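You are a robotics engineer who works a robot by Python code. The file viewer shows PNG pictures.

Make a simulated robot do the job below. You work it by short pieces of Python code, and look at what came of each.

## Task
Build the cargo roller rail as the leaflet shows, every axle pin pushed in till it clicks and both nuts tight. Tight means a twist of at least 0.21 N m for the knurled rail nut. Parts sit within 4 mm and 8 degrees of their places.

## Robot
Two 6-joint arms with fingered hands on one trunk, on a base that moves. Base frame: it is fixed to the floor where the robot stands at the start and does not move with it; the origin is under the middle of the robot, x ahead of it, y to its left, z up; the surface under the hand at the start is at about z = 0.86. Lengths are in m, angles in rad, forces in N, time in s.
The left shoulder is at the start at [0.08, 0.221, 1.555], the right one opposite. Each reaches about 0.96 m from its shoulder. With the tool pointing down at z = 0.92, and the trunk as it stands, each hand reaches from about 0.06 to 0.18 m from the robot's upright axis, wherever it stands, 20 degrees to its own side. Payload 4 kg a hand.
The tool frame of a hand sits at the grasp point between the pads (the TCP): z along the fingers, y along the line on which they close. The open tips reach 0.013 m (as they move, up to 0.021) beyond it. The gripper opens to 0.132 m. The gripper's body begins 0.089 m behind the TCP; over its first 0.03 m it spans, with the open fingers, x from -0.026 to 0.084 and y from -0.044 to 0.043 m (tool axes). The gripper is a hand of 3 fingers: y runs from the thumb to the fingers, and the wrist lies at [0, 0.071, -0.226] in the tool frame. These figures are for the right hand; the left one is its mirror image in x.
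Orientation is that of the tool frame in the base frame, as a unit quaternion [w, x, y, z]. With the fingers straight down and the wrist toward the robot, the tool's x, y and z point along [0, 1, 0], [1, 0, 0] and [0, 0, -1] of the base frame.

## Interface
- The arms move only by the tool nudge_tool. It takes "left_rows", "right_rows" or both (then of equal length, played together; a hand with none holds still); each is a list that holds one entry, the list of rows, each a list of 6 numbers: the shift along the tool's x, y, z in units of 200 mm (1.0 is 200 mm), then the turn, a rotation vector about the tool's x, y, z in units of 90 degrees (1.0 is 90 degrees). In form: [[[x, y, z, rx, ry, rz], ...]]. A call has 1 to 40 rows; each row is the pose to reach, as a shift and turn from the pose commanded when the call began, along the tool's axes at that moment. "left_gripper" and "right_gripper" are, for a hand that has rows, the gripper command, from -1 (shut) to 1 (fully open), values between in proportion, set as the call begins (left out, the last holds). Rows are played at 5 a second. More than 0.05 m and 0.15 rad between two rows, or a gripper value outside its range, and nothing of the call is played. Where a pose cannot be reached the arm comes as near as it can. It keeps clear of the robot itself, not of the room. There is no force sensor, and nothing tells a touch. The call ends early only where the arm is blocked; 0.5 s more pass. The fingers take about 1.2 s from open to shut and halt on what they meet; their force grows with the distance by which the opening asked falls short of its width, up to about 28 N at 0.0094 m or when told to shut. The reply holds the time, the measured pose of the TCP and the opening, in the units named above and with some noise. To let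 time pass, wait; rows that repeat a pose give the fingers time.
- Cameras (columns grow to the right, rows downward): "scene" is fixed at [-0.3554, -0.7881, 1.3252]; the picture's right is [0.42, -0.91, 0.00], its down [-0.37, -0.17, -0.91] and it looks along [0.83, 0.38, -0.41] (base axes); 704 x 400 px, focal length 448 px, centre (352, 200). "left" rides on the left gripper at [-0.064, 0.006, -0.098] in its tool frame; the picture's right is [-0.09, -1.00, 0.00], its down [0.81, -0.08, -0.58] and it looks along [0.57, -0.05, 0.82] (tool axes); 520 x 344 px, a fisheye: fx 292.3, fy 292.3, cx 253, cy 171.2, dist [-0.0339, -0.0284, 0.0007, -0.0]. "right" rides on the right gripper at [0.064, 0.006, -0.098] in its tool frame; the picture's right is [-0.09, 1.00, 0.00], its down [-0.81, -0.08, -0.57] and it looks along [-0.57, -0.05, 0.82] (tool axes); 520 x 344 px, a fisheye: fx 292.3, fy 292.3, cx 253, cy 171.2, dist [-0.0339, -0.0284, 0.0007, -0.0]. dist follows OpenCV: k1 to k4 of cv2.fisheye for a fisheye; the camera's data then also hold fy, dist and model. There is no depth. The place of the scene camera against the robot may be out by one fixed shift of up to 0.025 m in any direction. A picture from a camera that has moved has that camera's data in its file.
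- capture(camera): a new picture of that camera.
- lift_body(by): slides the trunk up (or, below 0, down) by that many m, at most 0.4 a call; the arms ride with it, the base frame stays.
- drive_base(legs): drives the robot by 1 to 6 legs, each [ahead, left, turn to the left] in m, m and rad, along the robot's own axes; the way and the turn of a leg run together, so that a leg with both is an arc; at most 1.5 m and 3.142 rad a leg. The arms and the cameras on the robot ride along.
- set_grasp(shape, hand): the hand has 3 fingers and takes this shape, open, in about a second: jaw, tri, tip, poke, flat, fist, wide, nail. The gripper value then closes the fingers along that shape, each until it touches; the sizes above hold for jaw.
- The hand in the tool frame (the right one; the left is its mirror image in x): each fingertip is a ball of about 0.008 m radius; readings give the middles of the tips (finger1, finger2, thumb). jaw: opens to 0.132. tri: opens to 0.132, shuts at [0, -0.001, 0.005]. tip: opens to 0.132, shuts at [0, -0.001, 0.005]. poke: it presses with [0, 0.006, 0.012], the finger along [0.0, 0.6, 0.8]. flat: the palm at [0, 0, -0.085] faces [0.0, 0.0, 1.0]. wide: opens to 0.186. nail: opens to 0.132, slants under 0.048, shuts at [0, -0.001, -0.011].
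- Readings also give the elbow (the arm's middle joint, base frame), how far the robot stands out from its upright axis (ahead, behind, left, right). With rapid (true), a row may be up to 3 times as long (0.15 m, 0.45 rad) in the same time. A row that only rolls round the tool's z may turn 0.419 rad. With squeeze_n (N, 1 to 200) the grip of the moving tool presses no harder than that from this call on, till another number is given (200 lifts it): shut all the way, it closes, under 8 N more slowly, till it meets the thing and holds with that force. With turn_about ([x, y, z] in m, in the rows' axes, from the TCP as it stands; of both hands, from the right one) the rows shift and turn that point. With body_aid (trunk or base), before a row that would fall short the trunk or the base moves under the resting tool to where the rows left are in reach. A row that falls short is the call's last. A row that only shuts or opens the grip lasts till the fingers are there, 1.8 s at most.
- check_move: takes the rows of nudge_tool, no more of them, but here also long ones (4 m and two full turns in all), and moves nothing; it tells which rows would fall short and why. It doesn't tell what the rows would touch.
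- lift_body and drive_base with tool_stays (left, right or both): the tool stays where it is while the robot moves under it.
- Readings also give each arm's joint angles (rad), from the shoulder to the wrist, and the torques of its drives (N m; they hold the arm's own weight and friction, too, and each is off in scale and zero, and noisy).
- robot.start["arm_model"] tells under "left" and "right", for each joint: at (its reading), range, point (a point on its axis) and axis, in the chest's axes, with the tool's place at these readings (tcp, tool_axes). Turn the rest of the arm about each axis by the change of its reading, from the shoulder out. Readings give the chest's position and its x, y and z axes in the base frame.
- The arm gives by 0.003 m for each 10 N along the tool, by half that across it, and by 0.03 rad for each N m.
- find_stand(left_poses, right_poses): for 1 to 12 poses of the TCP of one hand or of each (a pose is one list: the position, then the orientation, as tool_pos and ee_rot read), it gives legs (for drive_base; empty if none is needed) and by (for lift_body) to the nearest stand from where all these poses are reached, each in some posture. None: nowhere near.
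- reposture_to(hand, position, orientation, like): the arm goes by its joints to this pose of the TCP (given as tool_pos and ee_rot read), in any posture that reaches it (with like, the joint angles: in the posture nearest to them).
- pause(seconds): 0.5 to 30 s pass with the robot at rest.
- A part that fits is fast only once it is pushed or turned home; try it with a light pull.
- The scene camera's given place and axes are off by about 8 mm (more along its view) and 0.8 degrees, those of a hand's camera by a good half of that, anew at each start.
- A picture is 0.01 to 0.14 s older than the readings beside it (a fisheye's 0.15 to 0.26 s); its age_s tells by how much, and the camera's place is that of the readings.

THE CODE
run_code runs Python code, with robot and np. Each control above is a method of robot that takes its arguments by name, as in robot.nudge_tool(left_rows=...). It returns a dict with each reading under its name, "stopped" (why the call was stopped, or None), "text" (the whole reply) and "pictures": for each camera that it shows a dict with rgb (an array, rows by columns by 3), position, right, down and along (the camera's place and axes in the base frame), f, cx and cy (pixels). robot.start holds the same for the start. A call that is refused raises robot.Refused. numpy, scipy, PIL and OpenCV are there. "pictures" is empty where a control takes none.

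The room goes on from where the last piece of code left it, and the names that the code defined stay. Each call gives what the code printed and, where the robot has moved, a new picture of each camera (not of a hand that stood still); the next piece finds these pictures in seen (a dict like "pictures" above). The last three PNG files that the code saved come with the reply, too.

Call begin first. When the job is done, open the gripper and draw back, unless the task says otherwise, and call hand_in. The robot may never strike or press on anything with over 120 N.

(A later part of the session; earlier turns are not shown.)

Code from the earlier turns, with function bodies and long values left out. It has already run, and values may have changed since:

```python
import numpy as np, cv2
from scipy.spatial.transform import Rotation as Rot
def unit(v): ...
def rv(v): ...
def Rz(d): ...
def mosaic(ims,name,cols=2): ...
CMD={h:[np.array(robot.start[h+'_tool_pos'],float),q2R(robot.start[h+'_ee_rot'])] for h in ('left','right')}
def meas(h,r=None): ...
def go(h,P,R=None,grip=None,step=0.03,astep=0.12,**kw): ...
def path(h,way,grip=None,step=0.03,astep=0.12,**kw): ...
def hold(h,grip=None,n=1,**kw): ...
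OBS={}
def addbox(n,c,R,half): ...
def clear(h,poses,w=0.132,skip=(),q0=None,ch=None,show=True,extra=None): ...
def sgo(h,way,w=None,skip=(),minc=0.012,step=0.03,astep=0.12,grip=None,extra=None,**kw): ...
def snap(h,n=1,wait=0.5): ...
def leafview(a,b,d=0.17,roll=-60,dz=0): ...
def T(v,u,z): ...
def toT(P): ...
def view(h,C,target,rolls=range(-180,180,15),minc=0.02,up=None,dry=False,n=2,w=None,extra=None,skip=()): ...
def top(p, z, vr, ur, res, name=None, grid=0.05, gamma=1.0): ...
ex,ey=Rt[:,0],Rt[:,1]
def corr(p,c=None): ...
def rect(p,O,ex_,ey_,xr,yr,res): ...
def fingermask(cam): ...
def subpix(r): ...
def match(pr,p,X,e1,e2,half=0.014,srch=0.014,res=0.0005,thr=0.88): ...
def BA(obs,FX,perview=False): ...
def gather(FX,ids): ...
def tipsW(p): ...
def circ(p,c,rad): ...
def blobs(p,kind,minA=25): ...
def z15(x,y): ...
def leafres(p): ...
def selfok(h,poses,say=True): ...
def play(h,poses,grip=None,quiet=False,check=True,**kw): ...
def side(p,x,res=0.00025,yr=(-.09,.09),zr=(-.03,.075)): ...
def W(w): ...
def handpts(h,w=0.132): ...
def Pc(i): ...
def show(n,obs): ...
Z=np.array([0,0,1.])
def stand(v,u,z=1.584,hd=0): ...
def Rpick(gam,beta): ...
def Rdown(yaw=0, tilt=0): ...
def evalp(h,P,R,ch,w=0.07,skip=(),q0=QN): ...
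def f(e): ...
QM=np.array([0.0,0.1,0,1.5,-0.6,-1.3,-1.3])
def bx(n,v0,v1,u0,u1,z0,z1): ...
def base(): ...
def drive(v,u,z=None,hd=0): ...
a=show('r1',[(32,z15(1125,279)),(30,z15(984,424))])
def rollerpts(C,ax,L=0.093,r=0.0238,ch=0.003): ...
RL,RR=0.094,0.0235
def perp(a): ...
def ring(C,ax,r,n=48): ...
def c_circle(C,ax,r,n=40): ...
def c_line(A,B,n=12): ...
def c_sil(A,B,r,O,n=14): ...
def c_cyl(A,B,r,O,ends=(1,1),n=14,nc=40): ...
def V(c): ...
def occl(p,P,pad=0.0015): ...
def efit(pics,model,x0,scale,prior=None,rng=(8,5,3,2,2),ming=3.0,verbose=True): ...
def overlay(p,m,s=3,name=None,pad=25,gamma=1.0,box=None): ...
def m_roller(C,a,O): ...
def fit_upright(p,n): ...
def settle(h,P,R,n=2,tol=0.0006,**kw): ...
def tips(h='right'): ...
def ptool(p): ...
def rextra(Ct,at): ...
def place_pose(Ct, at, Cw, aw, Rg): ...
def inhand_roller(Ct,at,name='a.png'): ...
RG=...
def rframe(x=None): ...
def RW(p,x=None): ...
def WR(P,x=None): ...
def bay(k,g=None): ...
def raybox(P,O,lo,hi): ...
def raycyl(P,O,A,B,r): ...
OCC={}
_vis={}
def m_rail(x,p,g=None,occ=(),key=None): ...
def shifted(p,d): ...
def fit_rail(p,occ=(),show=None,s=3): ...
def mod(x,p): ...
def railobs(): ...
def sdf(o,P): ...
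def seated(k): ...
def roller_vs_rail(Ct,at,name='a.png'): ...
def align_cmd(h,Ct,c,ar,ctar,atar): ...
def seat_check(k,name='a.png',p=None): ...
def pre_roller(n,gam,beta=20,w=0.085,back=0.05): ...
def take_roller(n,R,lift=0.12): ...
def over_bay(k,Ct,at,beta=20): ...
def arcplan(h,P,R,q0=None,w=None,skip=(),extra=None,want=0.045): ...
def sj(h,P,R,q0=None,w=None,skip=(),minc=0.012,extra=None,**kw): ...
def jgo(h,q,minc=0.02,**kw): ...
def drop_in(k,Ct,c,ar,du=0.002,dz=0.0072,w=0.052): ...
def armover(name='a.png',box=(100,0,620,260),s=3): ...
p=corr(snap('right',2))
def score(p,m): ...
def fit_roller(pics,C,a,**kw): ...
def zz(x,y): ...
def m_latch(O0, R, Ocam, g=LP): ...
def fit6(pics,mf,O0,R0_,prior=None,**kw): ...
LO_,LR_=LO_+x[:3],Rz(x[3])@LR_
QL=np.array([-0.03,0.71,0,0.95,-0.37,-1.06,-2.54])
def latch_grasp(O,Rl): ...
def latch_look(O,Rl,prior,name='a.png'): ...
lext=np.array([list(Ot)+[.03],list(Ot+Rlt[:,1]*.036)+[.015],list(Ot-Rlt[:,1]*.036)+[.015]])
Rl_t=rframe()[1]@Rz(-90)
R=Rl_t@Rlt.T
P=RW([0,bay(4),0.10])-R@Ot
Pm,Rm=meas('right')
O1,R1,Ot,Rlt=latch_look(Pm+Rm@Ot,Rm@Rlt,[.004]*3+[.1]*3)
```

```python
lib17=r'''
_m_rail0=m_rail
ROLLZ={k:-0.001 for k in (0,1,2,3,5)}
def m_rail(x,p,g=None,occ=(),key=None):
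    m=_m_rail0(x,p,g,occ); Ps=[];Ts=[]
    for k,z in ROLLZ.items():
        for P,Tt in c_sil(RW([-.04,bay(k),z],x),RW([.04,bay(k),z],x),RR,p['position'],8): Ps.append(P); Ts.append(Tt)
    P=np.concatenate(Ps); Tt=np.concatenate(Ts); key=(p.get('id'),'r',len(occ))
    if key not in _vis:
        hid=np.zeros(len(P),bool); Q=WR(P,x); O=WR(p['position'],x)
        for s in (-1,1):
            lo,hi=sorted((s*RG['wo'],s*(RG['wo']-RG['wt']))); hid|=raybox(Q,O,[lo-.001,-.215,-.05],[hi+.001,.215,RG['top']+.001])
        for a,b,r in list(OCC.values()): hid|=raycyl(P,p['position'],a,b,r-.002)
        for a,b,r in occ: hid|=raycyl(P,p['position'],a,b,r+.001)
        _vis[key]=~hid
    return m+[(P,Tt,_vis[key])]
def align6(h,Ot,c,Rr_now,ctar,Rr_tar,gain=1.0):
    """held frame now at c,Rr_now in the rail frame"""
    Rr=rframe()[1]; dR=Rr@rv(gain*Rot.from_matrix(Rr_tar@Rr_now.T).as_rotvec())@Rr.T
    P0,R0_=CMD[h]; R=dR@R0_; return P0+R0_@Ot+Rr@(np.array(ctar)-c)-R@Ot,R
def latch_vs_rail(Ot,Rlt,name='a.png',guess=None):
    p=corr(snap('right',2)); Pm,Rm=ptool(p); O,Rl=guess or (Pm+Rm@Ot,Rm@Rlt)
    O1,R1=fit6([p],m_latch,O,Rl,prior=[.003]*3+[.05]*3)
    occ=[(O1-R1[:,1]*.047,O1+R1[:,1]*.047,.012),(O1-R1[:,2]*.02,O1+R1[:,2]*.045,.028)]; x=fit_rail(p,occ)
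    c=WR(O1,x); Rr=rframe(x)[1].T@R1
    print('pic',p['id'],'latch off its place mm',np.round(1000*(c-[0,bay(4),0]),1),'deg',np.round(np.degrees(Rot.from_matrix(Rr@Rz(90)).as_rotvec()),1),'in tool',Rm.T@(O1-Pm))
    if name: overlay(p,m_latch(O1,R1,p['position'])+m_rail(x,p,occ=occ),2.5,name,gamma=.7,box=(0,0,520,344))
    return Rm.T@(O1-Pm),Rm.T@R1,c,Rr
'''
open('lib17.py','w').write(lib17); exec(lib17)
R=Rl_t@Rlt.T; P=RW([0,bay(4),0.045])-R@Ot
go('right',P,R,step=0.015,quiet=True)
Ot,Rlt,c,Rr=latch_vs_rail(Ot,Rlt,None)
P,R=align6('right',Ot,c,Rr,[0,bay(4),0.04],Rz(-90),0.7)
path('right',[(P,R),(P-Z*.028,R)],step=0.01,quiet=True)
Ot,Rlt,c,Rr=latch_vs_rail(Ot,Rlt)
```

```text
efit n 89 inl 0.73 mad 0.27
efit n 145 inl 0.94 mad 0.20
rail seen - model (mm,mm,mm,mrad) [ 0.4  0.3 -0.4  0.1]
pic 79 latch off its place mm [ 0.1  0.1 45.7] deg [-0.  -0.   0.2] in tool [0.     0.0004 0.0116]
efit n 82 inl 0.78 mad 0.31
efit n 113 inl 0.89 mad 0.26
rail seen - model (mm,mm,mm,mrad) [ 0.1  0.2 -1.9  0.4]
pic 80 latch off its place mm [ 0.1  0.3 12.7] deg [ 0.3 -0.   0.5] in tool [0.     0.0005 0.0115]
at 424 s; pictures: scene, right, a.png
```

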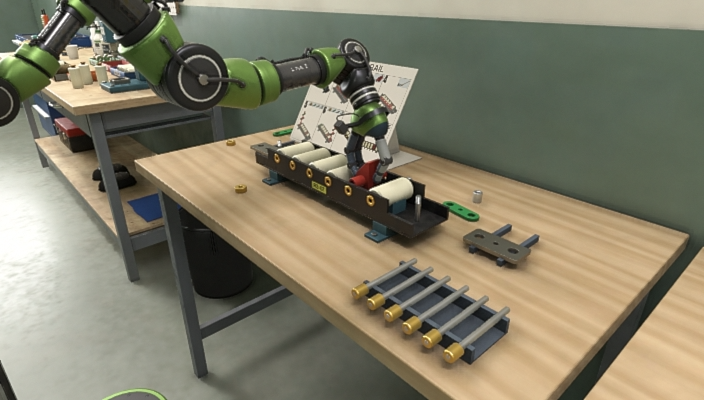

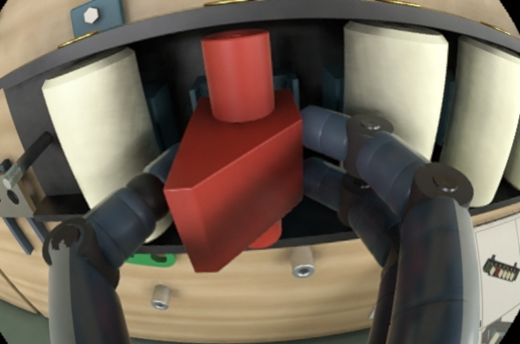

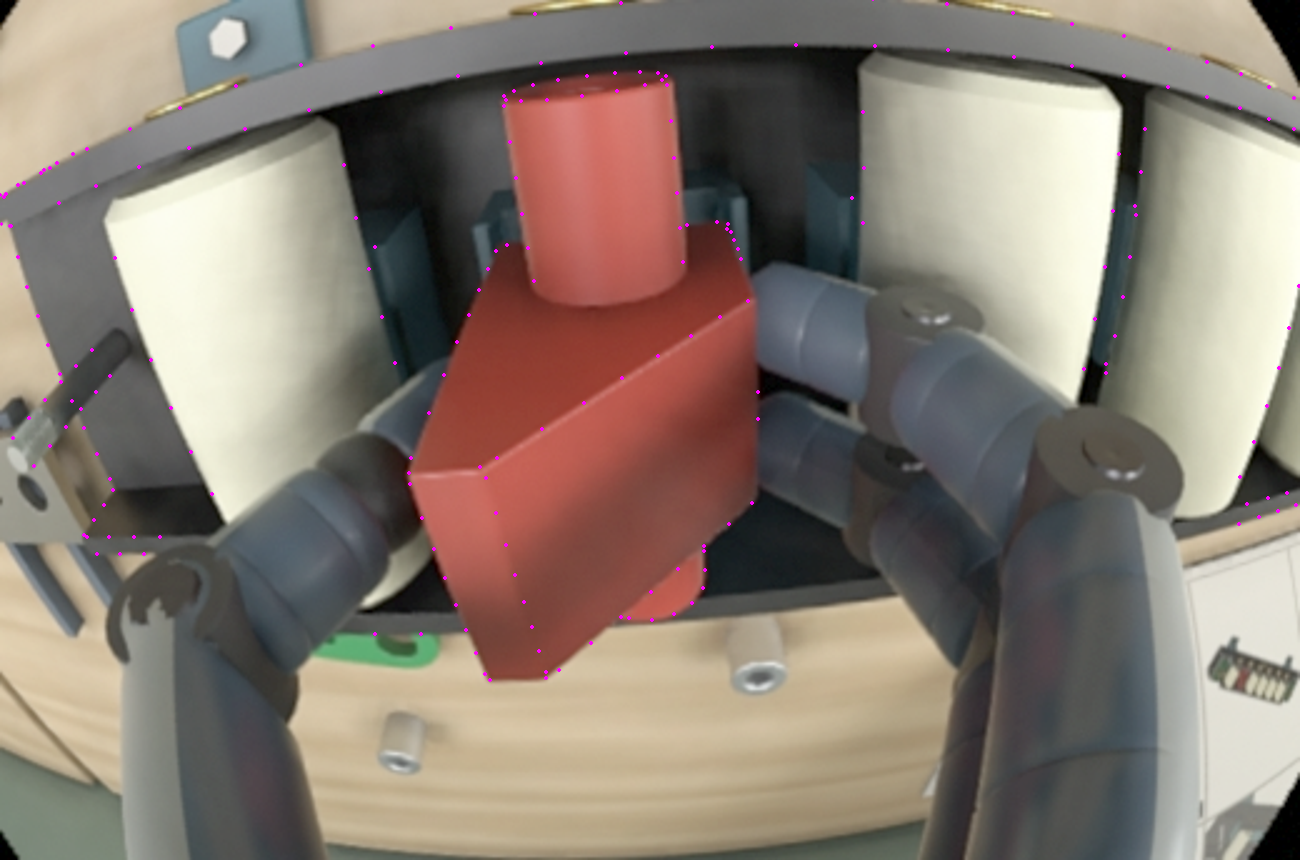

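```python
P,R=align6('right',Ot,c,Rr,[-0.0005,bay(4),0.0002],Rz(-90),0.5)
clear('right',[(P,R)],0.045)
go('right',P,R,step=0.004)
Ot,Rlt,c,Rr=latch_vs_rail(Ot,Rlt,None)
assert abs(c[2])<0.003
hold('right',W(0.0455),n=3,quiet=True); print(tips())
go('right',CMD['right'][0]+Z*.03,step=0.007,quiet=True)
_=latch_vs_rail(Ot,Rlt,guess=(RW([0,bay(4),-.001]),Rl_t))
```

```text
clear right [('R5', (0.001, 0, 21)), ('R3', (0.003, 0, 3)), ('V51', (0.01, 0, 18)), ('V3-1', (0.011, 0, 0))] n 1 ikerr 0.0000 margin 0.41 q [-0.02  0.56  1.02 -0.69 -1.6  -1.56]
right t425 P [ 0.4901 -0.4426  0.943 ] err mm [-1.4  0.8  0.2] deg [-0.1 -0.1 -0.1] w 0.0355 q [-0.02  0.54  1.07 -0.69 -1.62 -1.57]
efit n 91 inl 0.76 mad 0.37
efit n 90 inl 0.88 mad 0.26
rail seen - model (mm,mm,mm,mrad) [-0.3 -1.1  0.3  0. ]
pic 81 latch off its place mm [-0.5 -0.   0.3] deg [ 0.2 -0.  -0. ] in tool [-0.0001  0.0004  0.0113]
([[0.012, 0.0298, 0.0045], [-0.0116, 0.03, 0.0048], [-0.0003, -0.0325, 0.0043]], 0.0447)
efit n 100 inl 0.79 mad 0.32
efit n 143 inl 0.90 mad 0.23
rail seen - model (mm,mm,mm,mrad) [-0.5 -2.  -1.5 -2.5]
pic 82 latch off its place mm [-0.6 -0.6 -0.9] deg [ 0.1 -0.5  0. ] in tool [-0.0001 -0.0004  0.0424]
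at 429 s; pictures: scene, right, a.png
```

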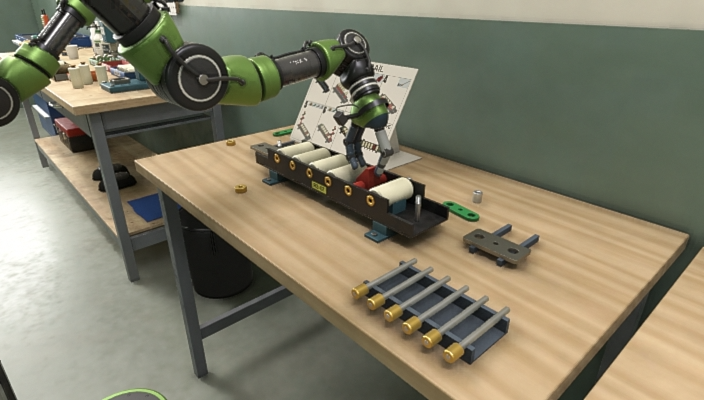

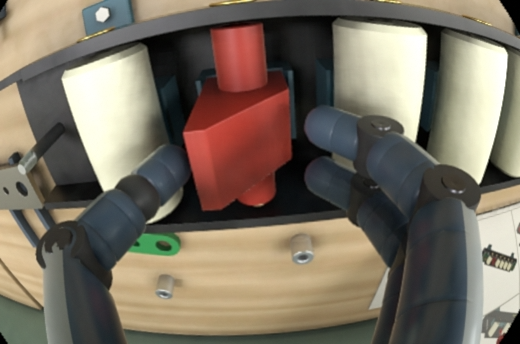

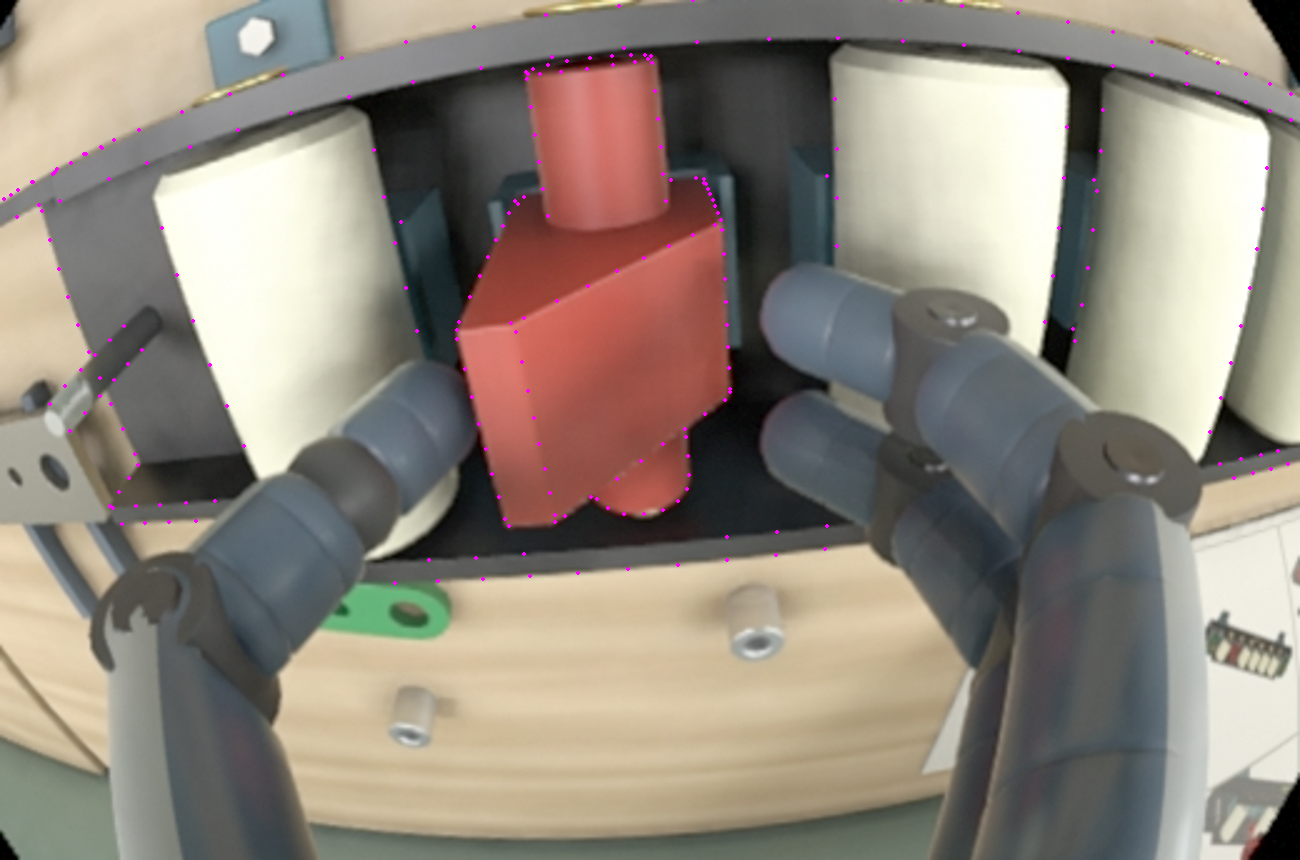

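```python
addbox('latch',RW([0,bay(4),.012]),Rl_t,[.02,.018,.033]); OCC['latch']=(RW([0,bay(4),-.02]),RW([0,bay(4),.044]),.027); OCC['ltube']=(RW([-.047,bay(4),0]),RW([.047,bay(4),0]),.011)
sgo('right',[(CMD['right'][0]+Z*.08,None)],minc=0.0,quiet=True)
drive(-0.10,0.10,1.5)
PG=dict(L=0.125,r=0.0045,hr=0.009,hl=0.022,tc=0.002,hc=0.001)
def m_pin(Hd,a,O,g=None):
    # Hd: centre of the head's inner face, a: toward the tip
    g=g or PG; m=c_cyl(Hd+a*0.0002,Hd+a*(g['L']-g['tc']),g['r'],O,ends=(0,0),n=40)
    m+=c_cyl(Hd-a*(g['hl']-g['hc']),Hd-a*g['hc'],g['hr'],O,ends=(2,2),n=6,nc=24)
    # rim of the tip: the arc facing the camera
    P,Tt=c_circle(Hd+a*(g['L']-g['tc']),a,g['r'],16); m.append((P,Tt,(np.einsum('ij,ij->i',P-Hd-a*(g['L']-g['tc']),O-P)>0)&(np.dot(O-Hd-a*g['L'],a)<0)))
    hid=raycyl(np.concatenate([m[0][0],m[1][0]]),O,Hd-a*g['hl'],Hd,g['hr']+.0005)
    m[0]=(m[0][0],m[0][1],~hid[:40]); m[1]=(m[1][0],m[1][1],~hid[40:])
    return m
PINS=[T(0.4025-0.0002*k,-0.434-0.0358*k,0.887) for k in range(6)]
R=Rdown(180,0); P=PINS[0]+ex*0.041+Z*0.0045
sj('right',P+Z*.11,R,q0=QM,w=0.04,grip=W(0.04),minc=0.02)
pa=corr(snap('right',3))
sgo('right',[(P+Z*.035,R)],quiet=True); pb=corr(snap('right',3))
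mosaic([overlay(p,sum([m_pin(H,ex,p['position']) for H in PINS[:3]],[]),2.5,box=(100,0,420,344)) for p in (pa,pb)],'a.png',2)
```

```text
clear right [('latch', (0.012, 0, 9)), ('R5', (0.04, 0, 18)), ('R3', (0.041, 0, 0)), ('fw', (0.053, 0, 0))] n 3 ikerr 0.0000 margin 0.17 q [-0.02  0.58  1.31 -0.72 -1.84 -1.76]
base [-0.099  0.101 -0.379  1.5  ] R [ 0.5497 -0.1837  1.0531] L [0.4678 0.4341 1.3243]
clear right [('latch', (0.077, 0, 9)), ('R5', (0.078, 2, 9)), ('fw', (0.079, 3, 9)), ('R3', (0.092, 0, 9))] n 8 ikerr 0.0000 margin 0.21 q [ 0.47  0.4   1.44 -0.61 -1.49 -2.11]
right t435 P [ 0.2303 -0.5763  1.0005] err mm [-0.3 -0.2 -1. ] deg [0.5 0.  0. ] w 0.0395 q [ 0.48  0.4   1.46 -0.6  -1.5  -2.12]
clear right [('rack', (0.02, 2, 18)), ('heads', (0.034, 2, 0)), ('table', (0.053, 2, 18)), ('tips', (0.056, 2, 9))] n 3 ikerr 0.0000 margin 0.57 q [ 0.47  0.39  1.24 -0.63 -1.32 -1.98]
at 437 s; pictures: scene, right, left, a.png
```

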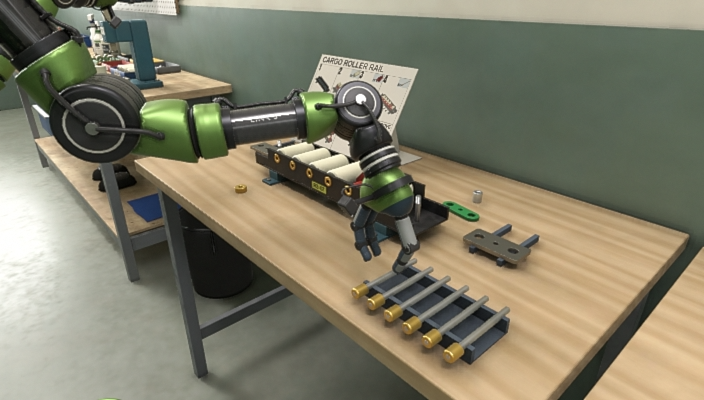

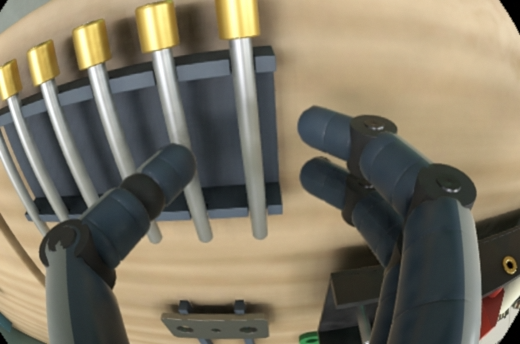

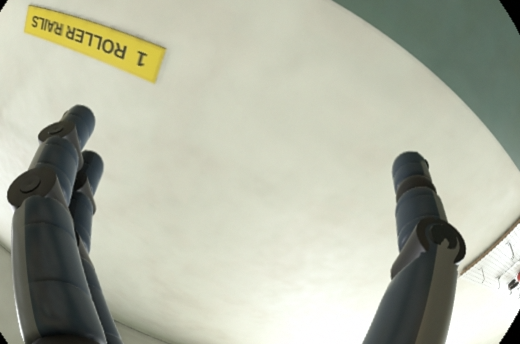

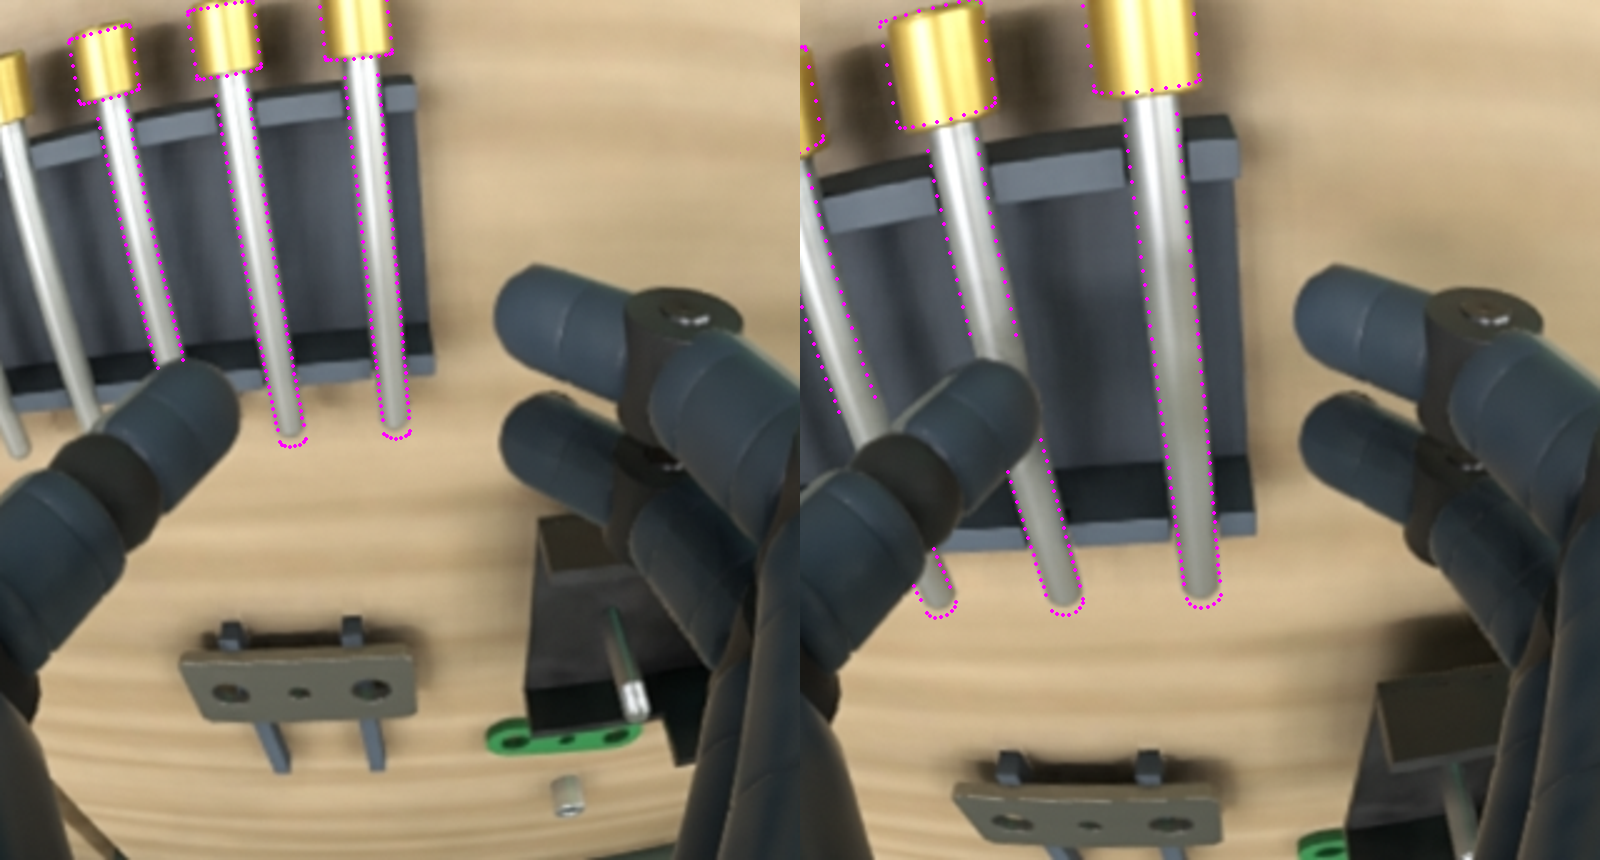

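```python
def m_pin(Hd,a,O,g=None):
    g=g or PG; E=Hd+a*(g['L']-g['tc']); m=c_cyl(Hd+a*0.0002,E,g['r'],O,ends=(0,0),n=40)
    m+=c_cyl(Hd-a*(g['hl']-g['hc']),Hd-a*g['hc'],g['hr'],O,ends=(2,2),n=6,nc=24)
    # rounded tip: outline of a ball at the end of the shaft
    d=unit(O-E); e1=unit(a-d*np.dot(a,d)); e2=np.cross(d,e1); t=np.linspace(-1.2,1.2,9)[:,None]
    m.append((E+g['r']*(np.cos(t)*e1+np.sin(t)*e2),-np.sin(t)*e1+np.cos(t)*e2,np.ones(9,bool)))
    hid=raycyl(np.concatenate([m[0][0],m[1][0]]),O,Hd-a*g['hl'],Hd,g['hr']+.0005)
    m[0]=(m[0][0],m[0][1],~hid[:40]); m[1]=(m[1][0],m[1][1],~hid[40:])
    return m
PG.update(L=0.124,tc=0.0045)
PP=[Pc(29),Pc(30),pa,pb]
for k,p in enumerate(PP): p['k']=k
def md(x,p):
    g=dict(PG,L=x[0],r=x[1],hr=x[2],hl=x[3],tc=x[1]); d=x[9+3*p['k']:][:3]; a=Rz(x[8])@ex
    return sum([m_pin(T(x[4],x[5],x[6])-np.cross(Z,a)*x[7]*k+d,a,p['position'],g) for k in range(4)],[])
x=efit(PP,md,np.r_[.124,.0045,.009,.022,.4025,-.434,.887,.036,-.27,np.zeros(12)],[.001]*8+[.5]+[.001]*12,prior=[.005]*8+[1]+[.001]*12,rng=(4,3,2,1.5))
print(x[:9],x[9:].reshape(-1,3)*1000)
mosaic([overlay(PP[0],md(x,PP[0]),5,box=(140,130,340,300)),overlay(pb,md(x,pb),4,box=(120,0,320,255))],'a.png',2)
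```

```text
efit n 1723 inl 0.81 mad 0.33
[ 0.1216  0.0036  0.0089  0.0215  0.403  -0.4328  0.8872  0.036  -0.1541] [[ 0.0422 -0.6324 -0.3727]
 [-0.0802 -0.0308  0.9333]
 [-1.4398  0.5816 -0.0651]
 [ 0.2232  0.0505  0.1407]]
at 437 s; pictures: a.png
```

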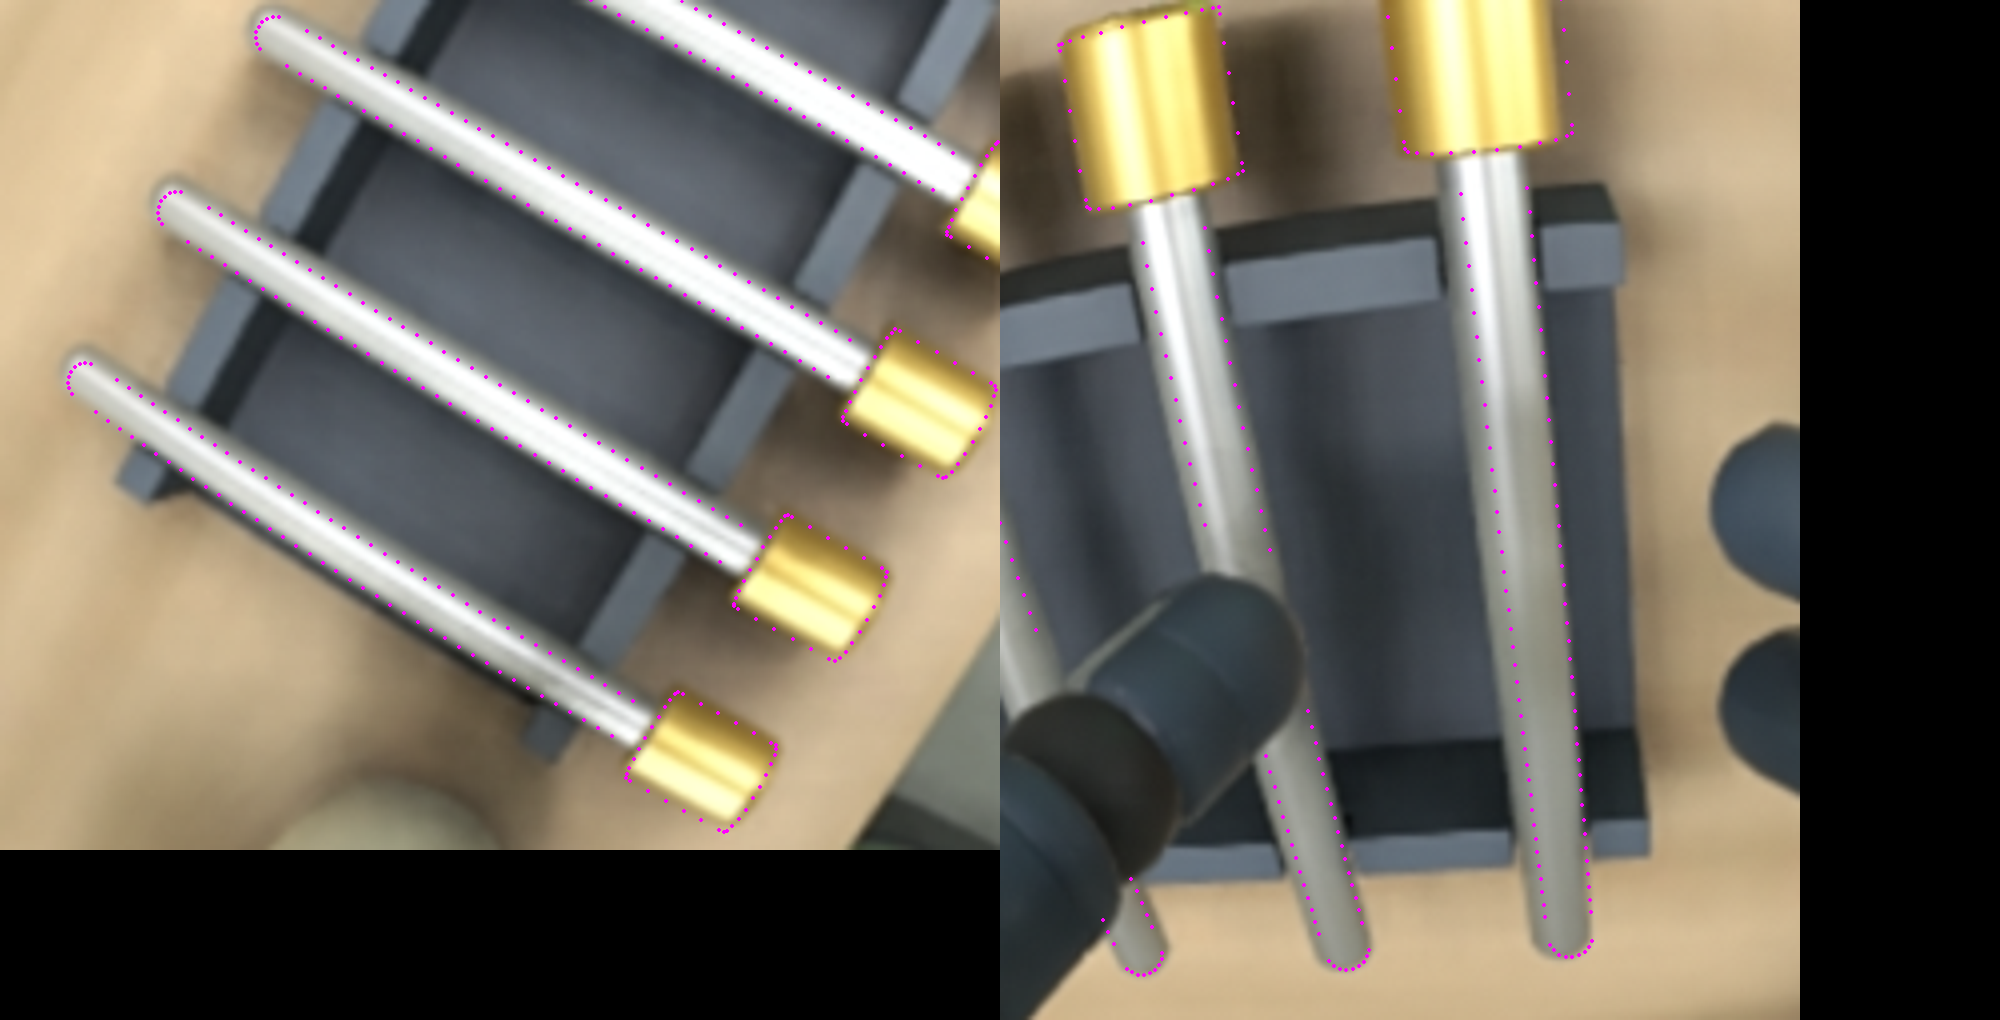

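```python
def chroma(p,gw=0.2):
    im=p['rgb'].astype(np.float32); r,g,b=im[...,0],im[...,1],im[...,2]; q=dict(p)
    q['rgb']=np.stack([gw*100*np.log(im.mean(2)+15),400*(r-b)/(r+b+30),200*(g-b)/(g+b+30)],-1); return q
PC=[chroma(p,0.6) for p in PP]
x=efit(PC,md,np.r_[.1235,.0045,.009,.022,.4028,-.4335,.887,.036,-.27,np.zeros(12)],[.001]*8+[.5]+[.001]*12,prior=[.005]*8+[1]+[.001]*12,rng=(2.5,2,1.5))
print(x[:9],x[9:].reshape(-1,3)*1000)
mosaic([overlay(PP[0],md(x,PP[0]),5,box=(140,130,340,300)),overlay(pb,md(x,pb),4,box=(120,0,320,255))],'a.png',2)
```

```text
efit n 1763 inl 0.80 mad 0.34
[ 0.1224  0.005   0.0086  0.0234  0.4036 -0.4336  0.8852  0.0358 -0.2522] [[ 0.0686 -0.6876  0.1481]
 [-0.1295  0.3611  0.9059]
 [-1.2017  0.1985 -0.1342]
 [ 0.3073 -0.3989 -0.3394]]
at 437 s; pictures: a.png
```

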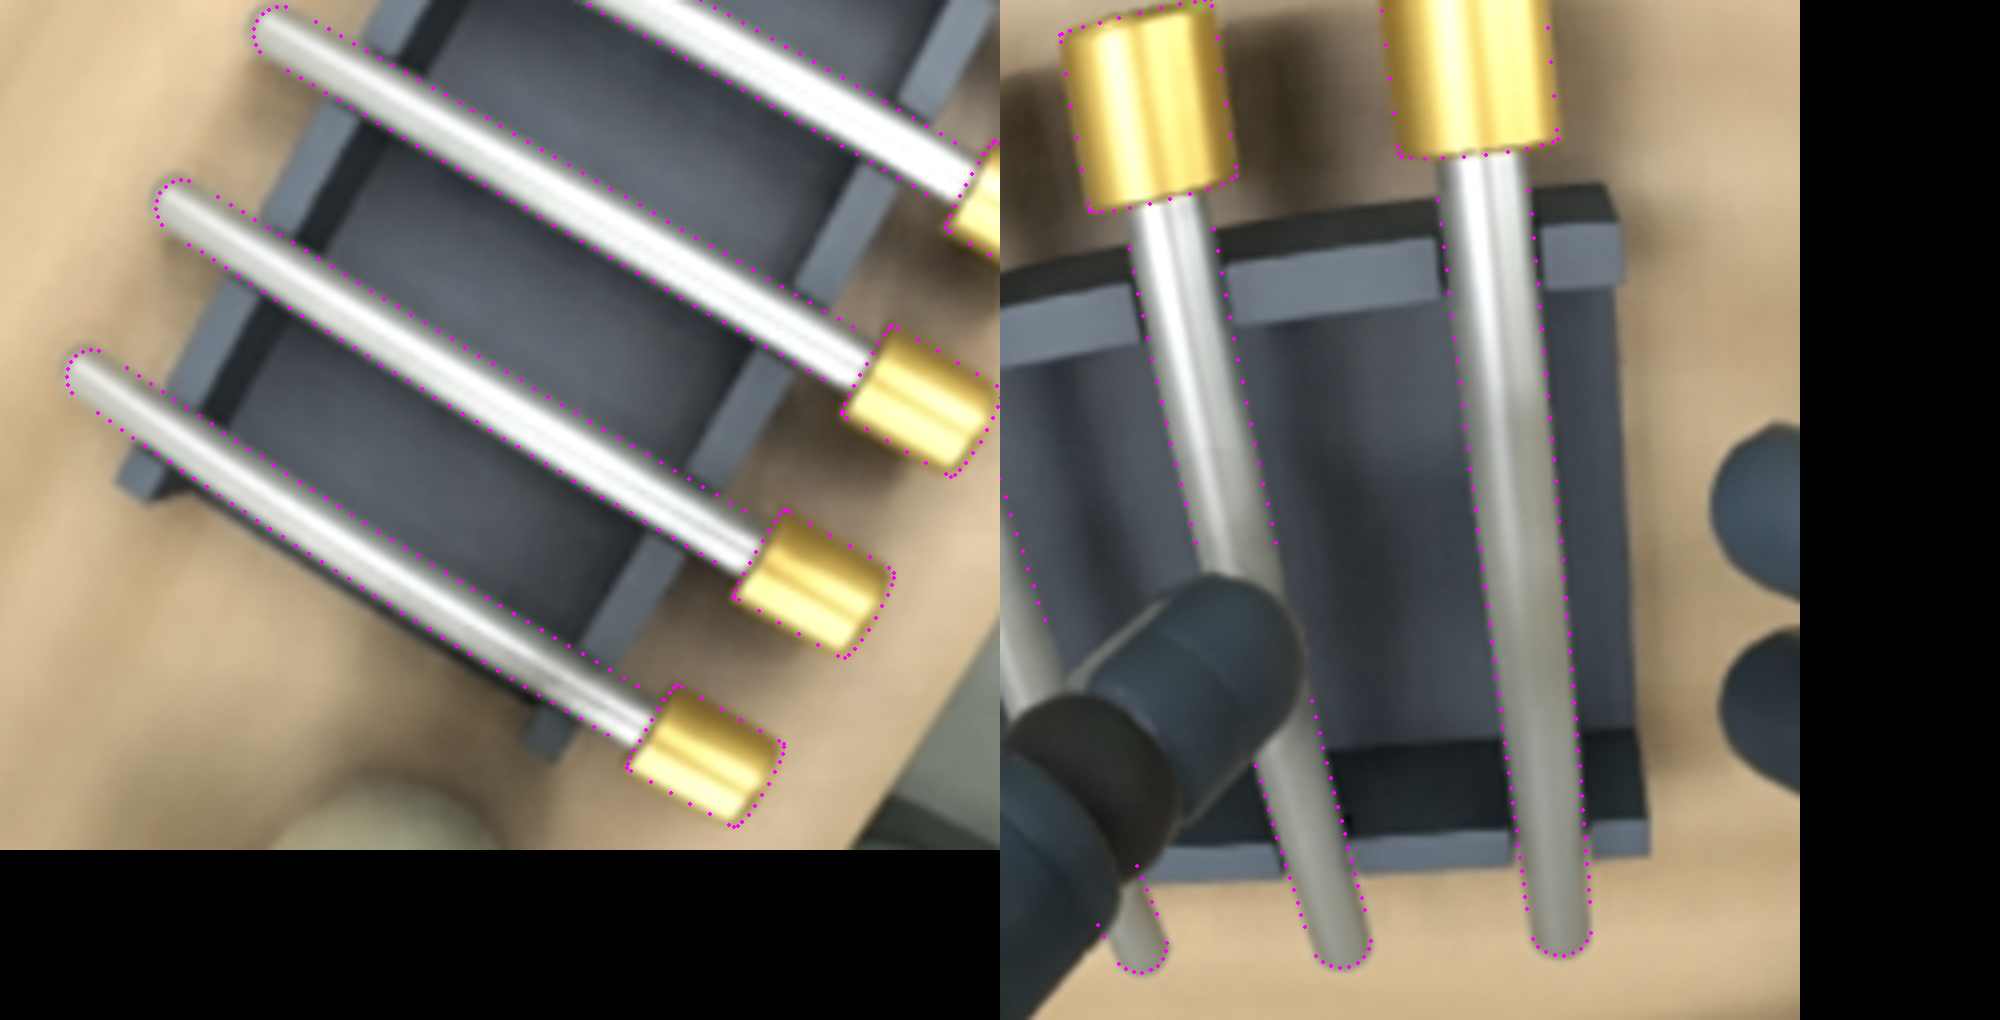

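```python
PG.update(L=0.1225,r=0.0048,tc=0.0048,hr=0.0088,hl=0.0225)
PINS=[T(0.4033,-0.4335,0.8862)-Rz(-.25)@ey*0.0359*k for k in range(6)]; PA=Rz(-.25)@ex
del OBS['rack'],OBS['heads'],OBS['tips']
bx('rackF',0.412,0.421,-0.42,-0.63,0.86,0.889); bx('rackB',0.499,0.508,-0.42,-0.63,0.86,0.889); bx('rack0',0.412,0.508,-0.42,-0.63,0.86,0.868)
for k,H in enumerate(PINS): OBS['pin%d'%k]=('h',H,H+PA*.124,.005); OBS['head%d'%k]=('h',H-PA*.023,H,.009)
def fit_pin(p,Hd,a,prior,rng=(5,3,2,1.5),gw=0.5,mask=None):
    Pm,Rm=ptool(p); e1=unit(np.cross(Z,a)); e2=np.cross(a,e1); G=Hd+a*0.041
    def g(x):
        aa=unit(a+x[3]*e1+x[4]*e2); return G+a*x[0]+e1*x[1]+e2*x[2]-aa*0.041,aa
    def md(x,p):
        m=m_pin(*g(x),p['position'])
        return m if mask is None else [(c[0],c[1],c[2]&mask(c[0])) for c in m]
    x=efit([chroma(p,gw)],md,np.zeros(5),[.001]*3+[.01]*2,prior=prior,rng=rng); return g(x)
def pin_report(p,Hd,a):
    Pm,Rm=ptool(p); Gt=Rm.T@(Hd+a*.041-Pm); at=Rm.T@a
    print('pic',p['id'],'grasp pt in tool mm',np.round(1000*Gt,1),'axis',at,'tip',np.round(1000*(Gt+at*(PG['L']-.041)),1),tips()); return Gt,at
Rp=Rz(-.25)@Rdown(180,0); P=PINS[0]+PA*0.041+Z*0.0043
sgo('right',[(P+Z*.02,Rp)],grip=W(0.024),w=0.024,minc=0.003,quiet=True); hold('right',n=2,quiet=True)
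sgo('right',[(P,Rp)],step=0.007,minc=0.0)
p=corr(snap('right',3)); Hd,a=fit_pin(p,PINS[0],PA,[.003,.003,.0005,.02,.002]); Gt,at=pin_report(p,Hd,a); pin_ref=p
overlay(p,m_pin(Hd,a,p['position']),3,'a.png',box=(130,0,390,344))
```

```text
clear right [('pin1', (0.012, 0, 18)), ('rackF', (0.013, 0, 0)), ('pin0', (0.014, 0, 18)), ('head0', (0.027, 0, 0))] n 1 ikerr 0.0000 margin 0.72 q [ 0.47  0.4   1.18 -0.64 -1.28 -1.95]
clear right [('pin1', (-0.002, 2, 19)), ('rackF', (0.005, 2, 0)), ('pin0', (0.007, 2, 18)), ('rack0', (0.009, 2, 18))] n 3 ikerr 0.0000 margin 0.74 q [ 0.47  0.41  1.11 -0.65 -1.23 -1.91]
Traceback (most recent call last):
  File "code75", line 20, in <module>
    sgo('right',[(P,Rp)],step=0.007,minc=0.0)
    ~~~^^^^^^^^^^^^^^^^^^^^^^^^^^^^^^^^^^^^^^
RuntimeError: too close or infeasible -0.002
at 438 s; pictures: scene, right
```

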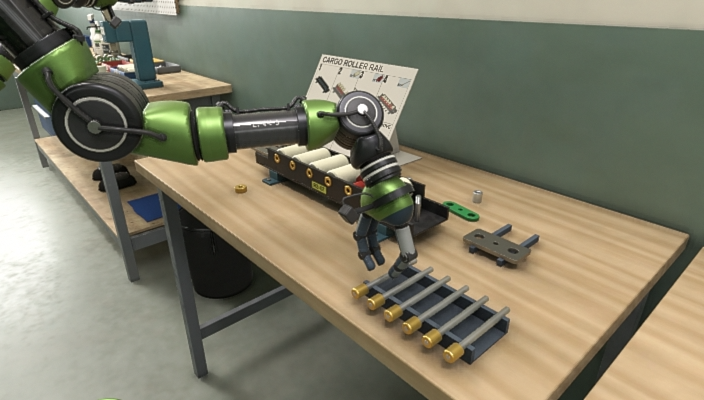

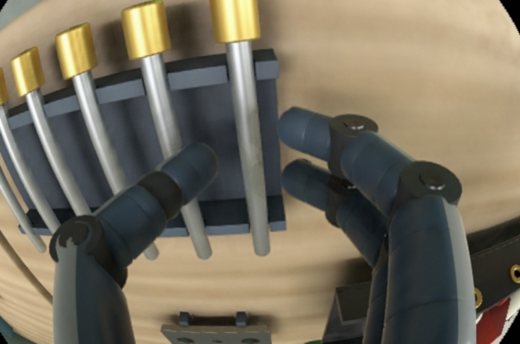

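```python
hold('right',W(0.017),n=2,quiet=True)
p=corr(snap('right',2)); Hd,a=fit_pin(p,PINS[0],PA,[.003,.003,.0005,.02,.002]); Gt,at=pin_report(p,Hd,a)
Pc_,Rc_=CMD['right']; P=Pc_+Rc_@(Gt-[0,-0.0008,0.0043])
sgo('right',[(P+Z*.012,None),(P,None)],step=0.006,minc=-0.001,w=0.017)
p=corr(snap('right',3)); Hd,a=fit_pin(p,PINS[0],PA,[.003,.003,.0005,.02,.002]); Gt,at=pin_report(p,Hd,a); pin_ref=p
overlay(p,m_pin(Hd,a,p['position']),3,'a.png',box=(130,0,390,344))
```

```text
efit n 107 inl 0.62 mad 0.55
pic 85 grasp pt in tool mm [ 1.3  0.4 23.7] axis [-1.      0.002  -0.0003] tip [-80.2   0.5  23.7] ([[0.0116, 0.0156, 0.005], [-0.0126, 0.0163, 0.0051], [-0.0003, -0.0172, 0.0033]], 0.0163)
clear right [('pin0', (0.002, 3, 18)), ('rackF', (0.003, 3, 0)), ('pin1', (0.003, 3, 20)), ('rack0', (0.01, 3, 18))] n 4 ikerr 0.0000 margin 0.73 q [ 0.47  0.4   1.12 -0.65 -1.24 -1.91]
right t441 P [ 0.2305 -0.5751  0.8917] err mm [-0.3 -0.6  0.6] deg [ 0.2 -0.  -0.2] w 0.0163 q [ 0.47  0.39  1.14 -0.65 -1.25 -1.92]
efit n 107 inl 0.64 mad 0.60
pic 86 grasp pt in tool mm [-0.5 -0.9  4.7] axis [-1.      0.0001 -0.0002] tip [-82.   -0.9   4.7] ([[0.0116, 0.0156, 0.005], [-0.0126, 0.0163, 0.0051], [-0.0003, -0.0172, 0.0033]], 0.0163)
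at 442 s; pictures: scene, right, a.png
```

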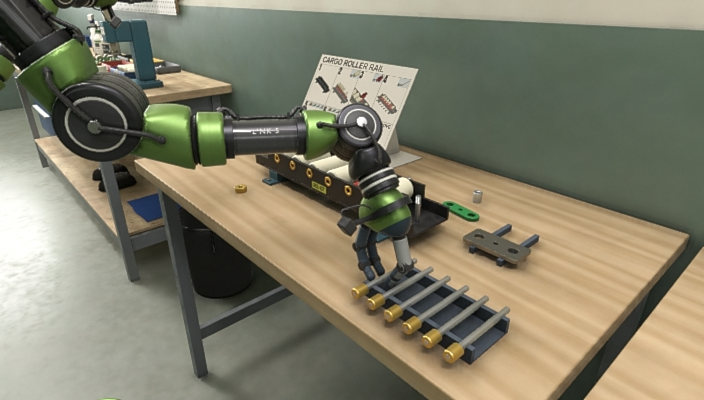

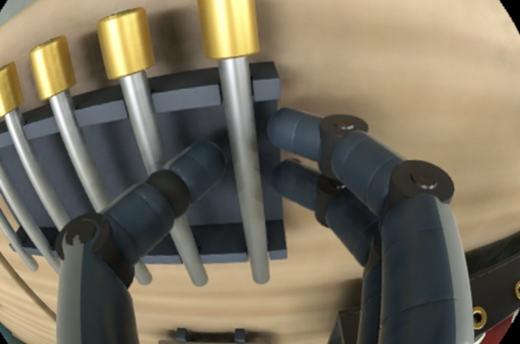

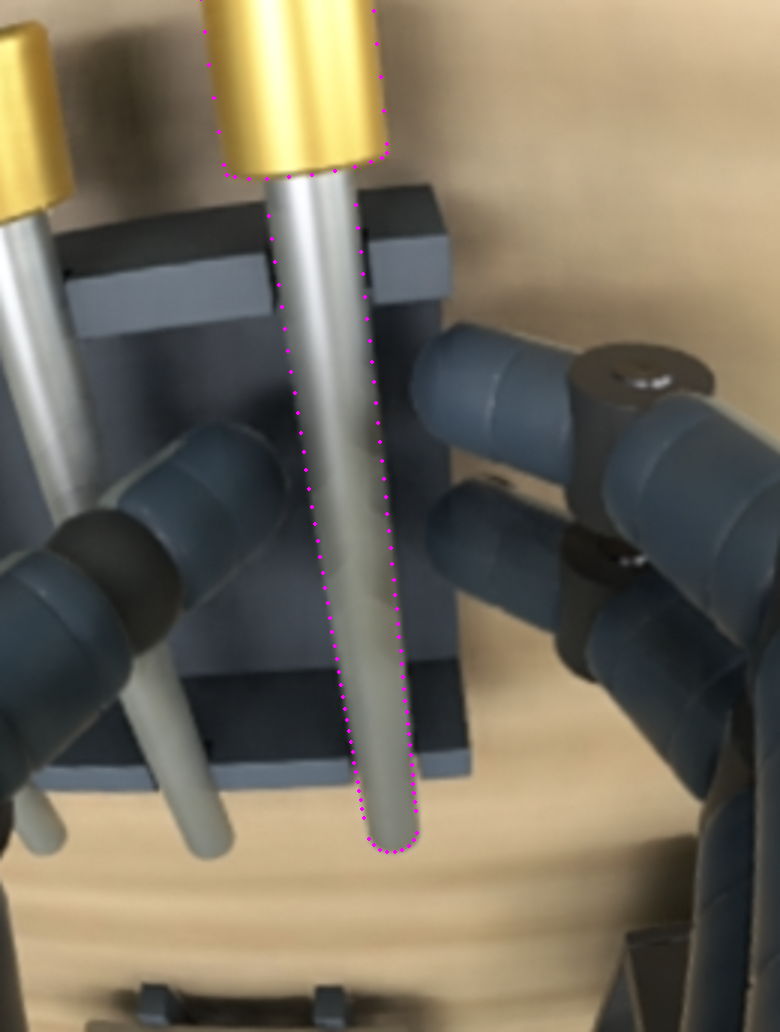

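```python
def pin_look(Gt,at,name='a.png',prior=(.003,.002,.0015,.05,.05)):
    p=corr(snap('right',3)); Pm,Rm=ptool(p); a=Rm@at
    Hd,a=fit_pin(p,Pm+Rm@Gt-a*.041,a,prior,rng=(8,5,3,2,1.5)); Gt,at=pin_report(p,Hd,a)
    if name: overlay(p,m_pin(Hd,a,p['position']),3,name,box=(130,0,390,344))
    return Gt,at
hold('right',-1,squeeze_n=15,quiet=True)
Gt,at=pin_look(Gt,at,'b.png')
del OBS['pin0'],OBS['head0']
go('right',CMD['right'][0]+Z*.03,step=0.006,quiet=True)
Gt,at=pin_look(Gt,at)
```

```text
efit n 92 inl 0.68 mad 0.53
pic 87 grasp pt in tool mm [ 0.1 -0.3  2.7] axis [-0.9999  0.0051  0.0117] tip [-81.4   0.1   3.6] ([[0.0122, 0.0096, 0.0047], [-0.0124, 0.0094, 0.0055], [-0.0001, -0.0113, 0.003]], 0.0057)
efit n 93 inl 0.72 mad 0.42
pic 88 grasp pt in tool mm [-0.2 -0.2  2.7] axis [-0.9999 -0.0083  0.0059] tip [-81.7  -0.8   3.2] ([[0.0122, 0.0096, 0.0047], [-0.0124, 0.0094, 0.0055], [-0.0001, -0.0113, 0.003]], 0.006)
at 446 s; pictures: scene, right, b.png, a.png
```

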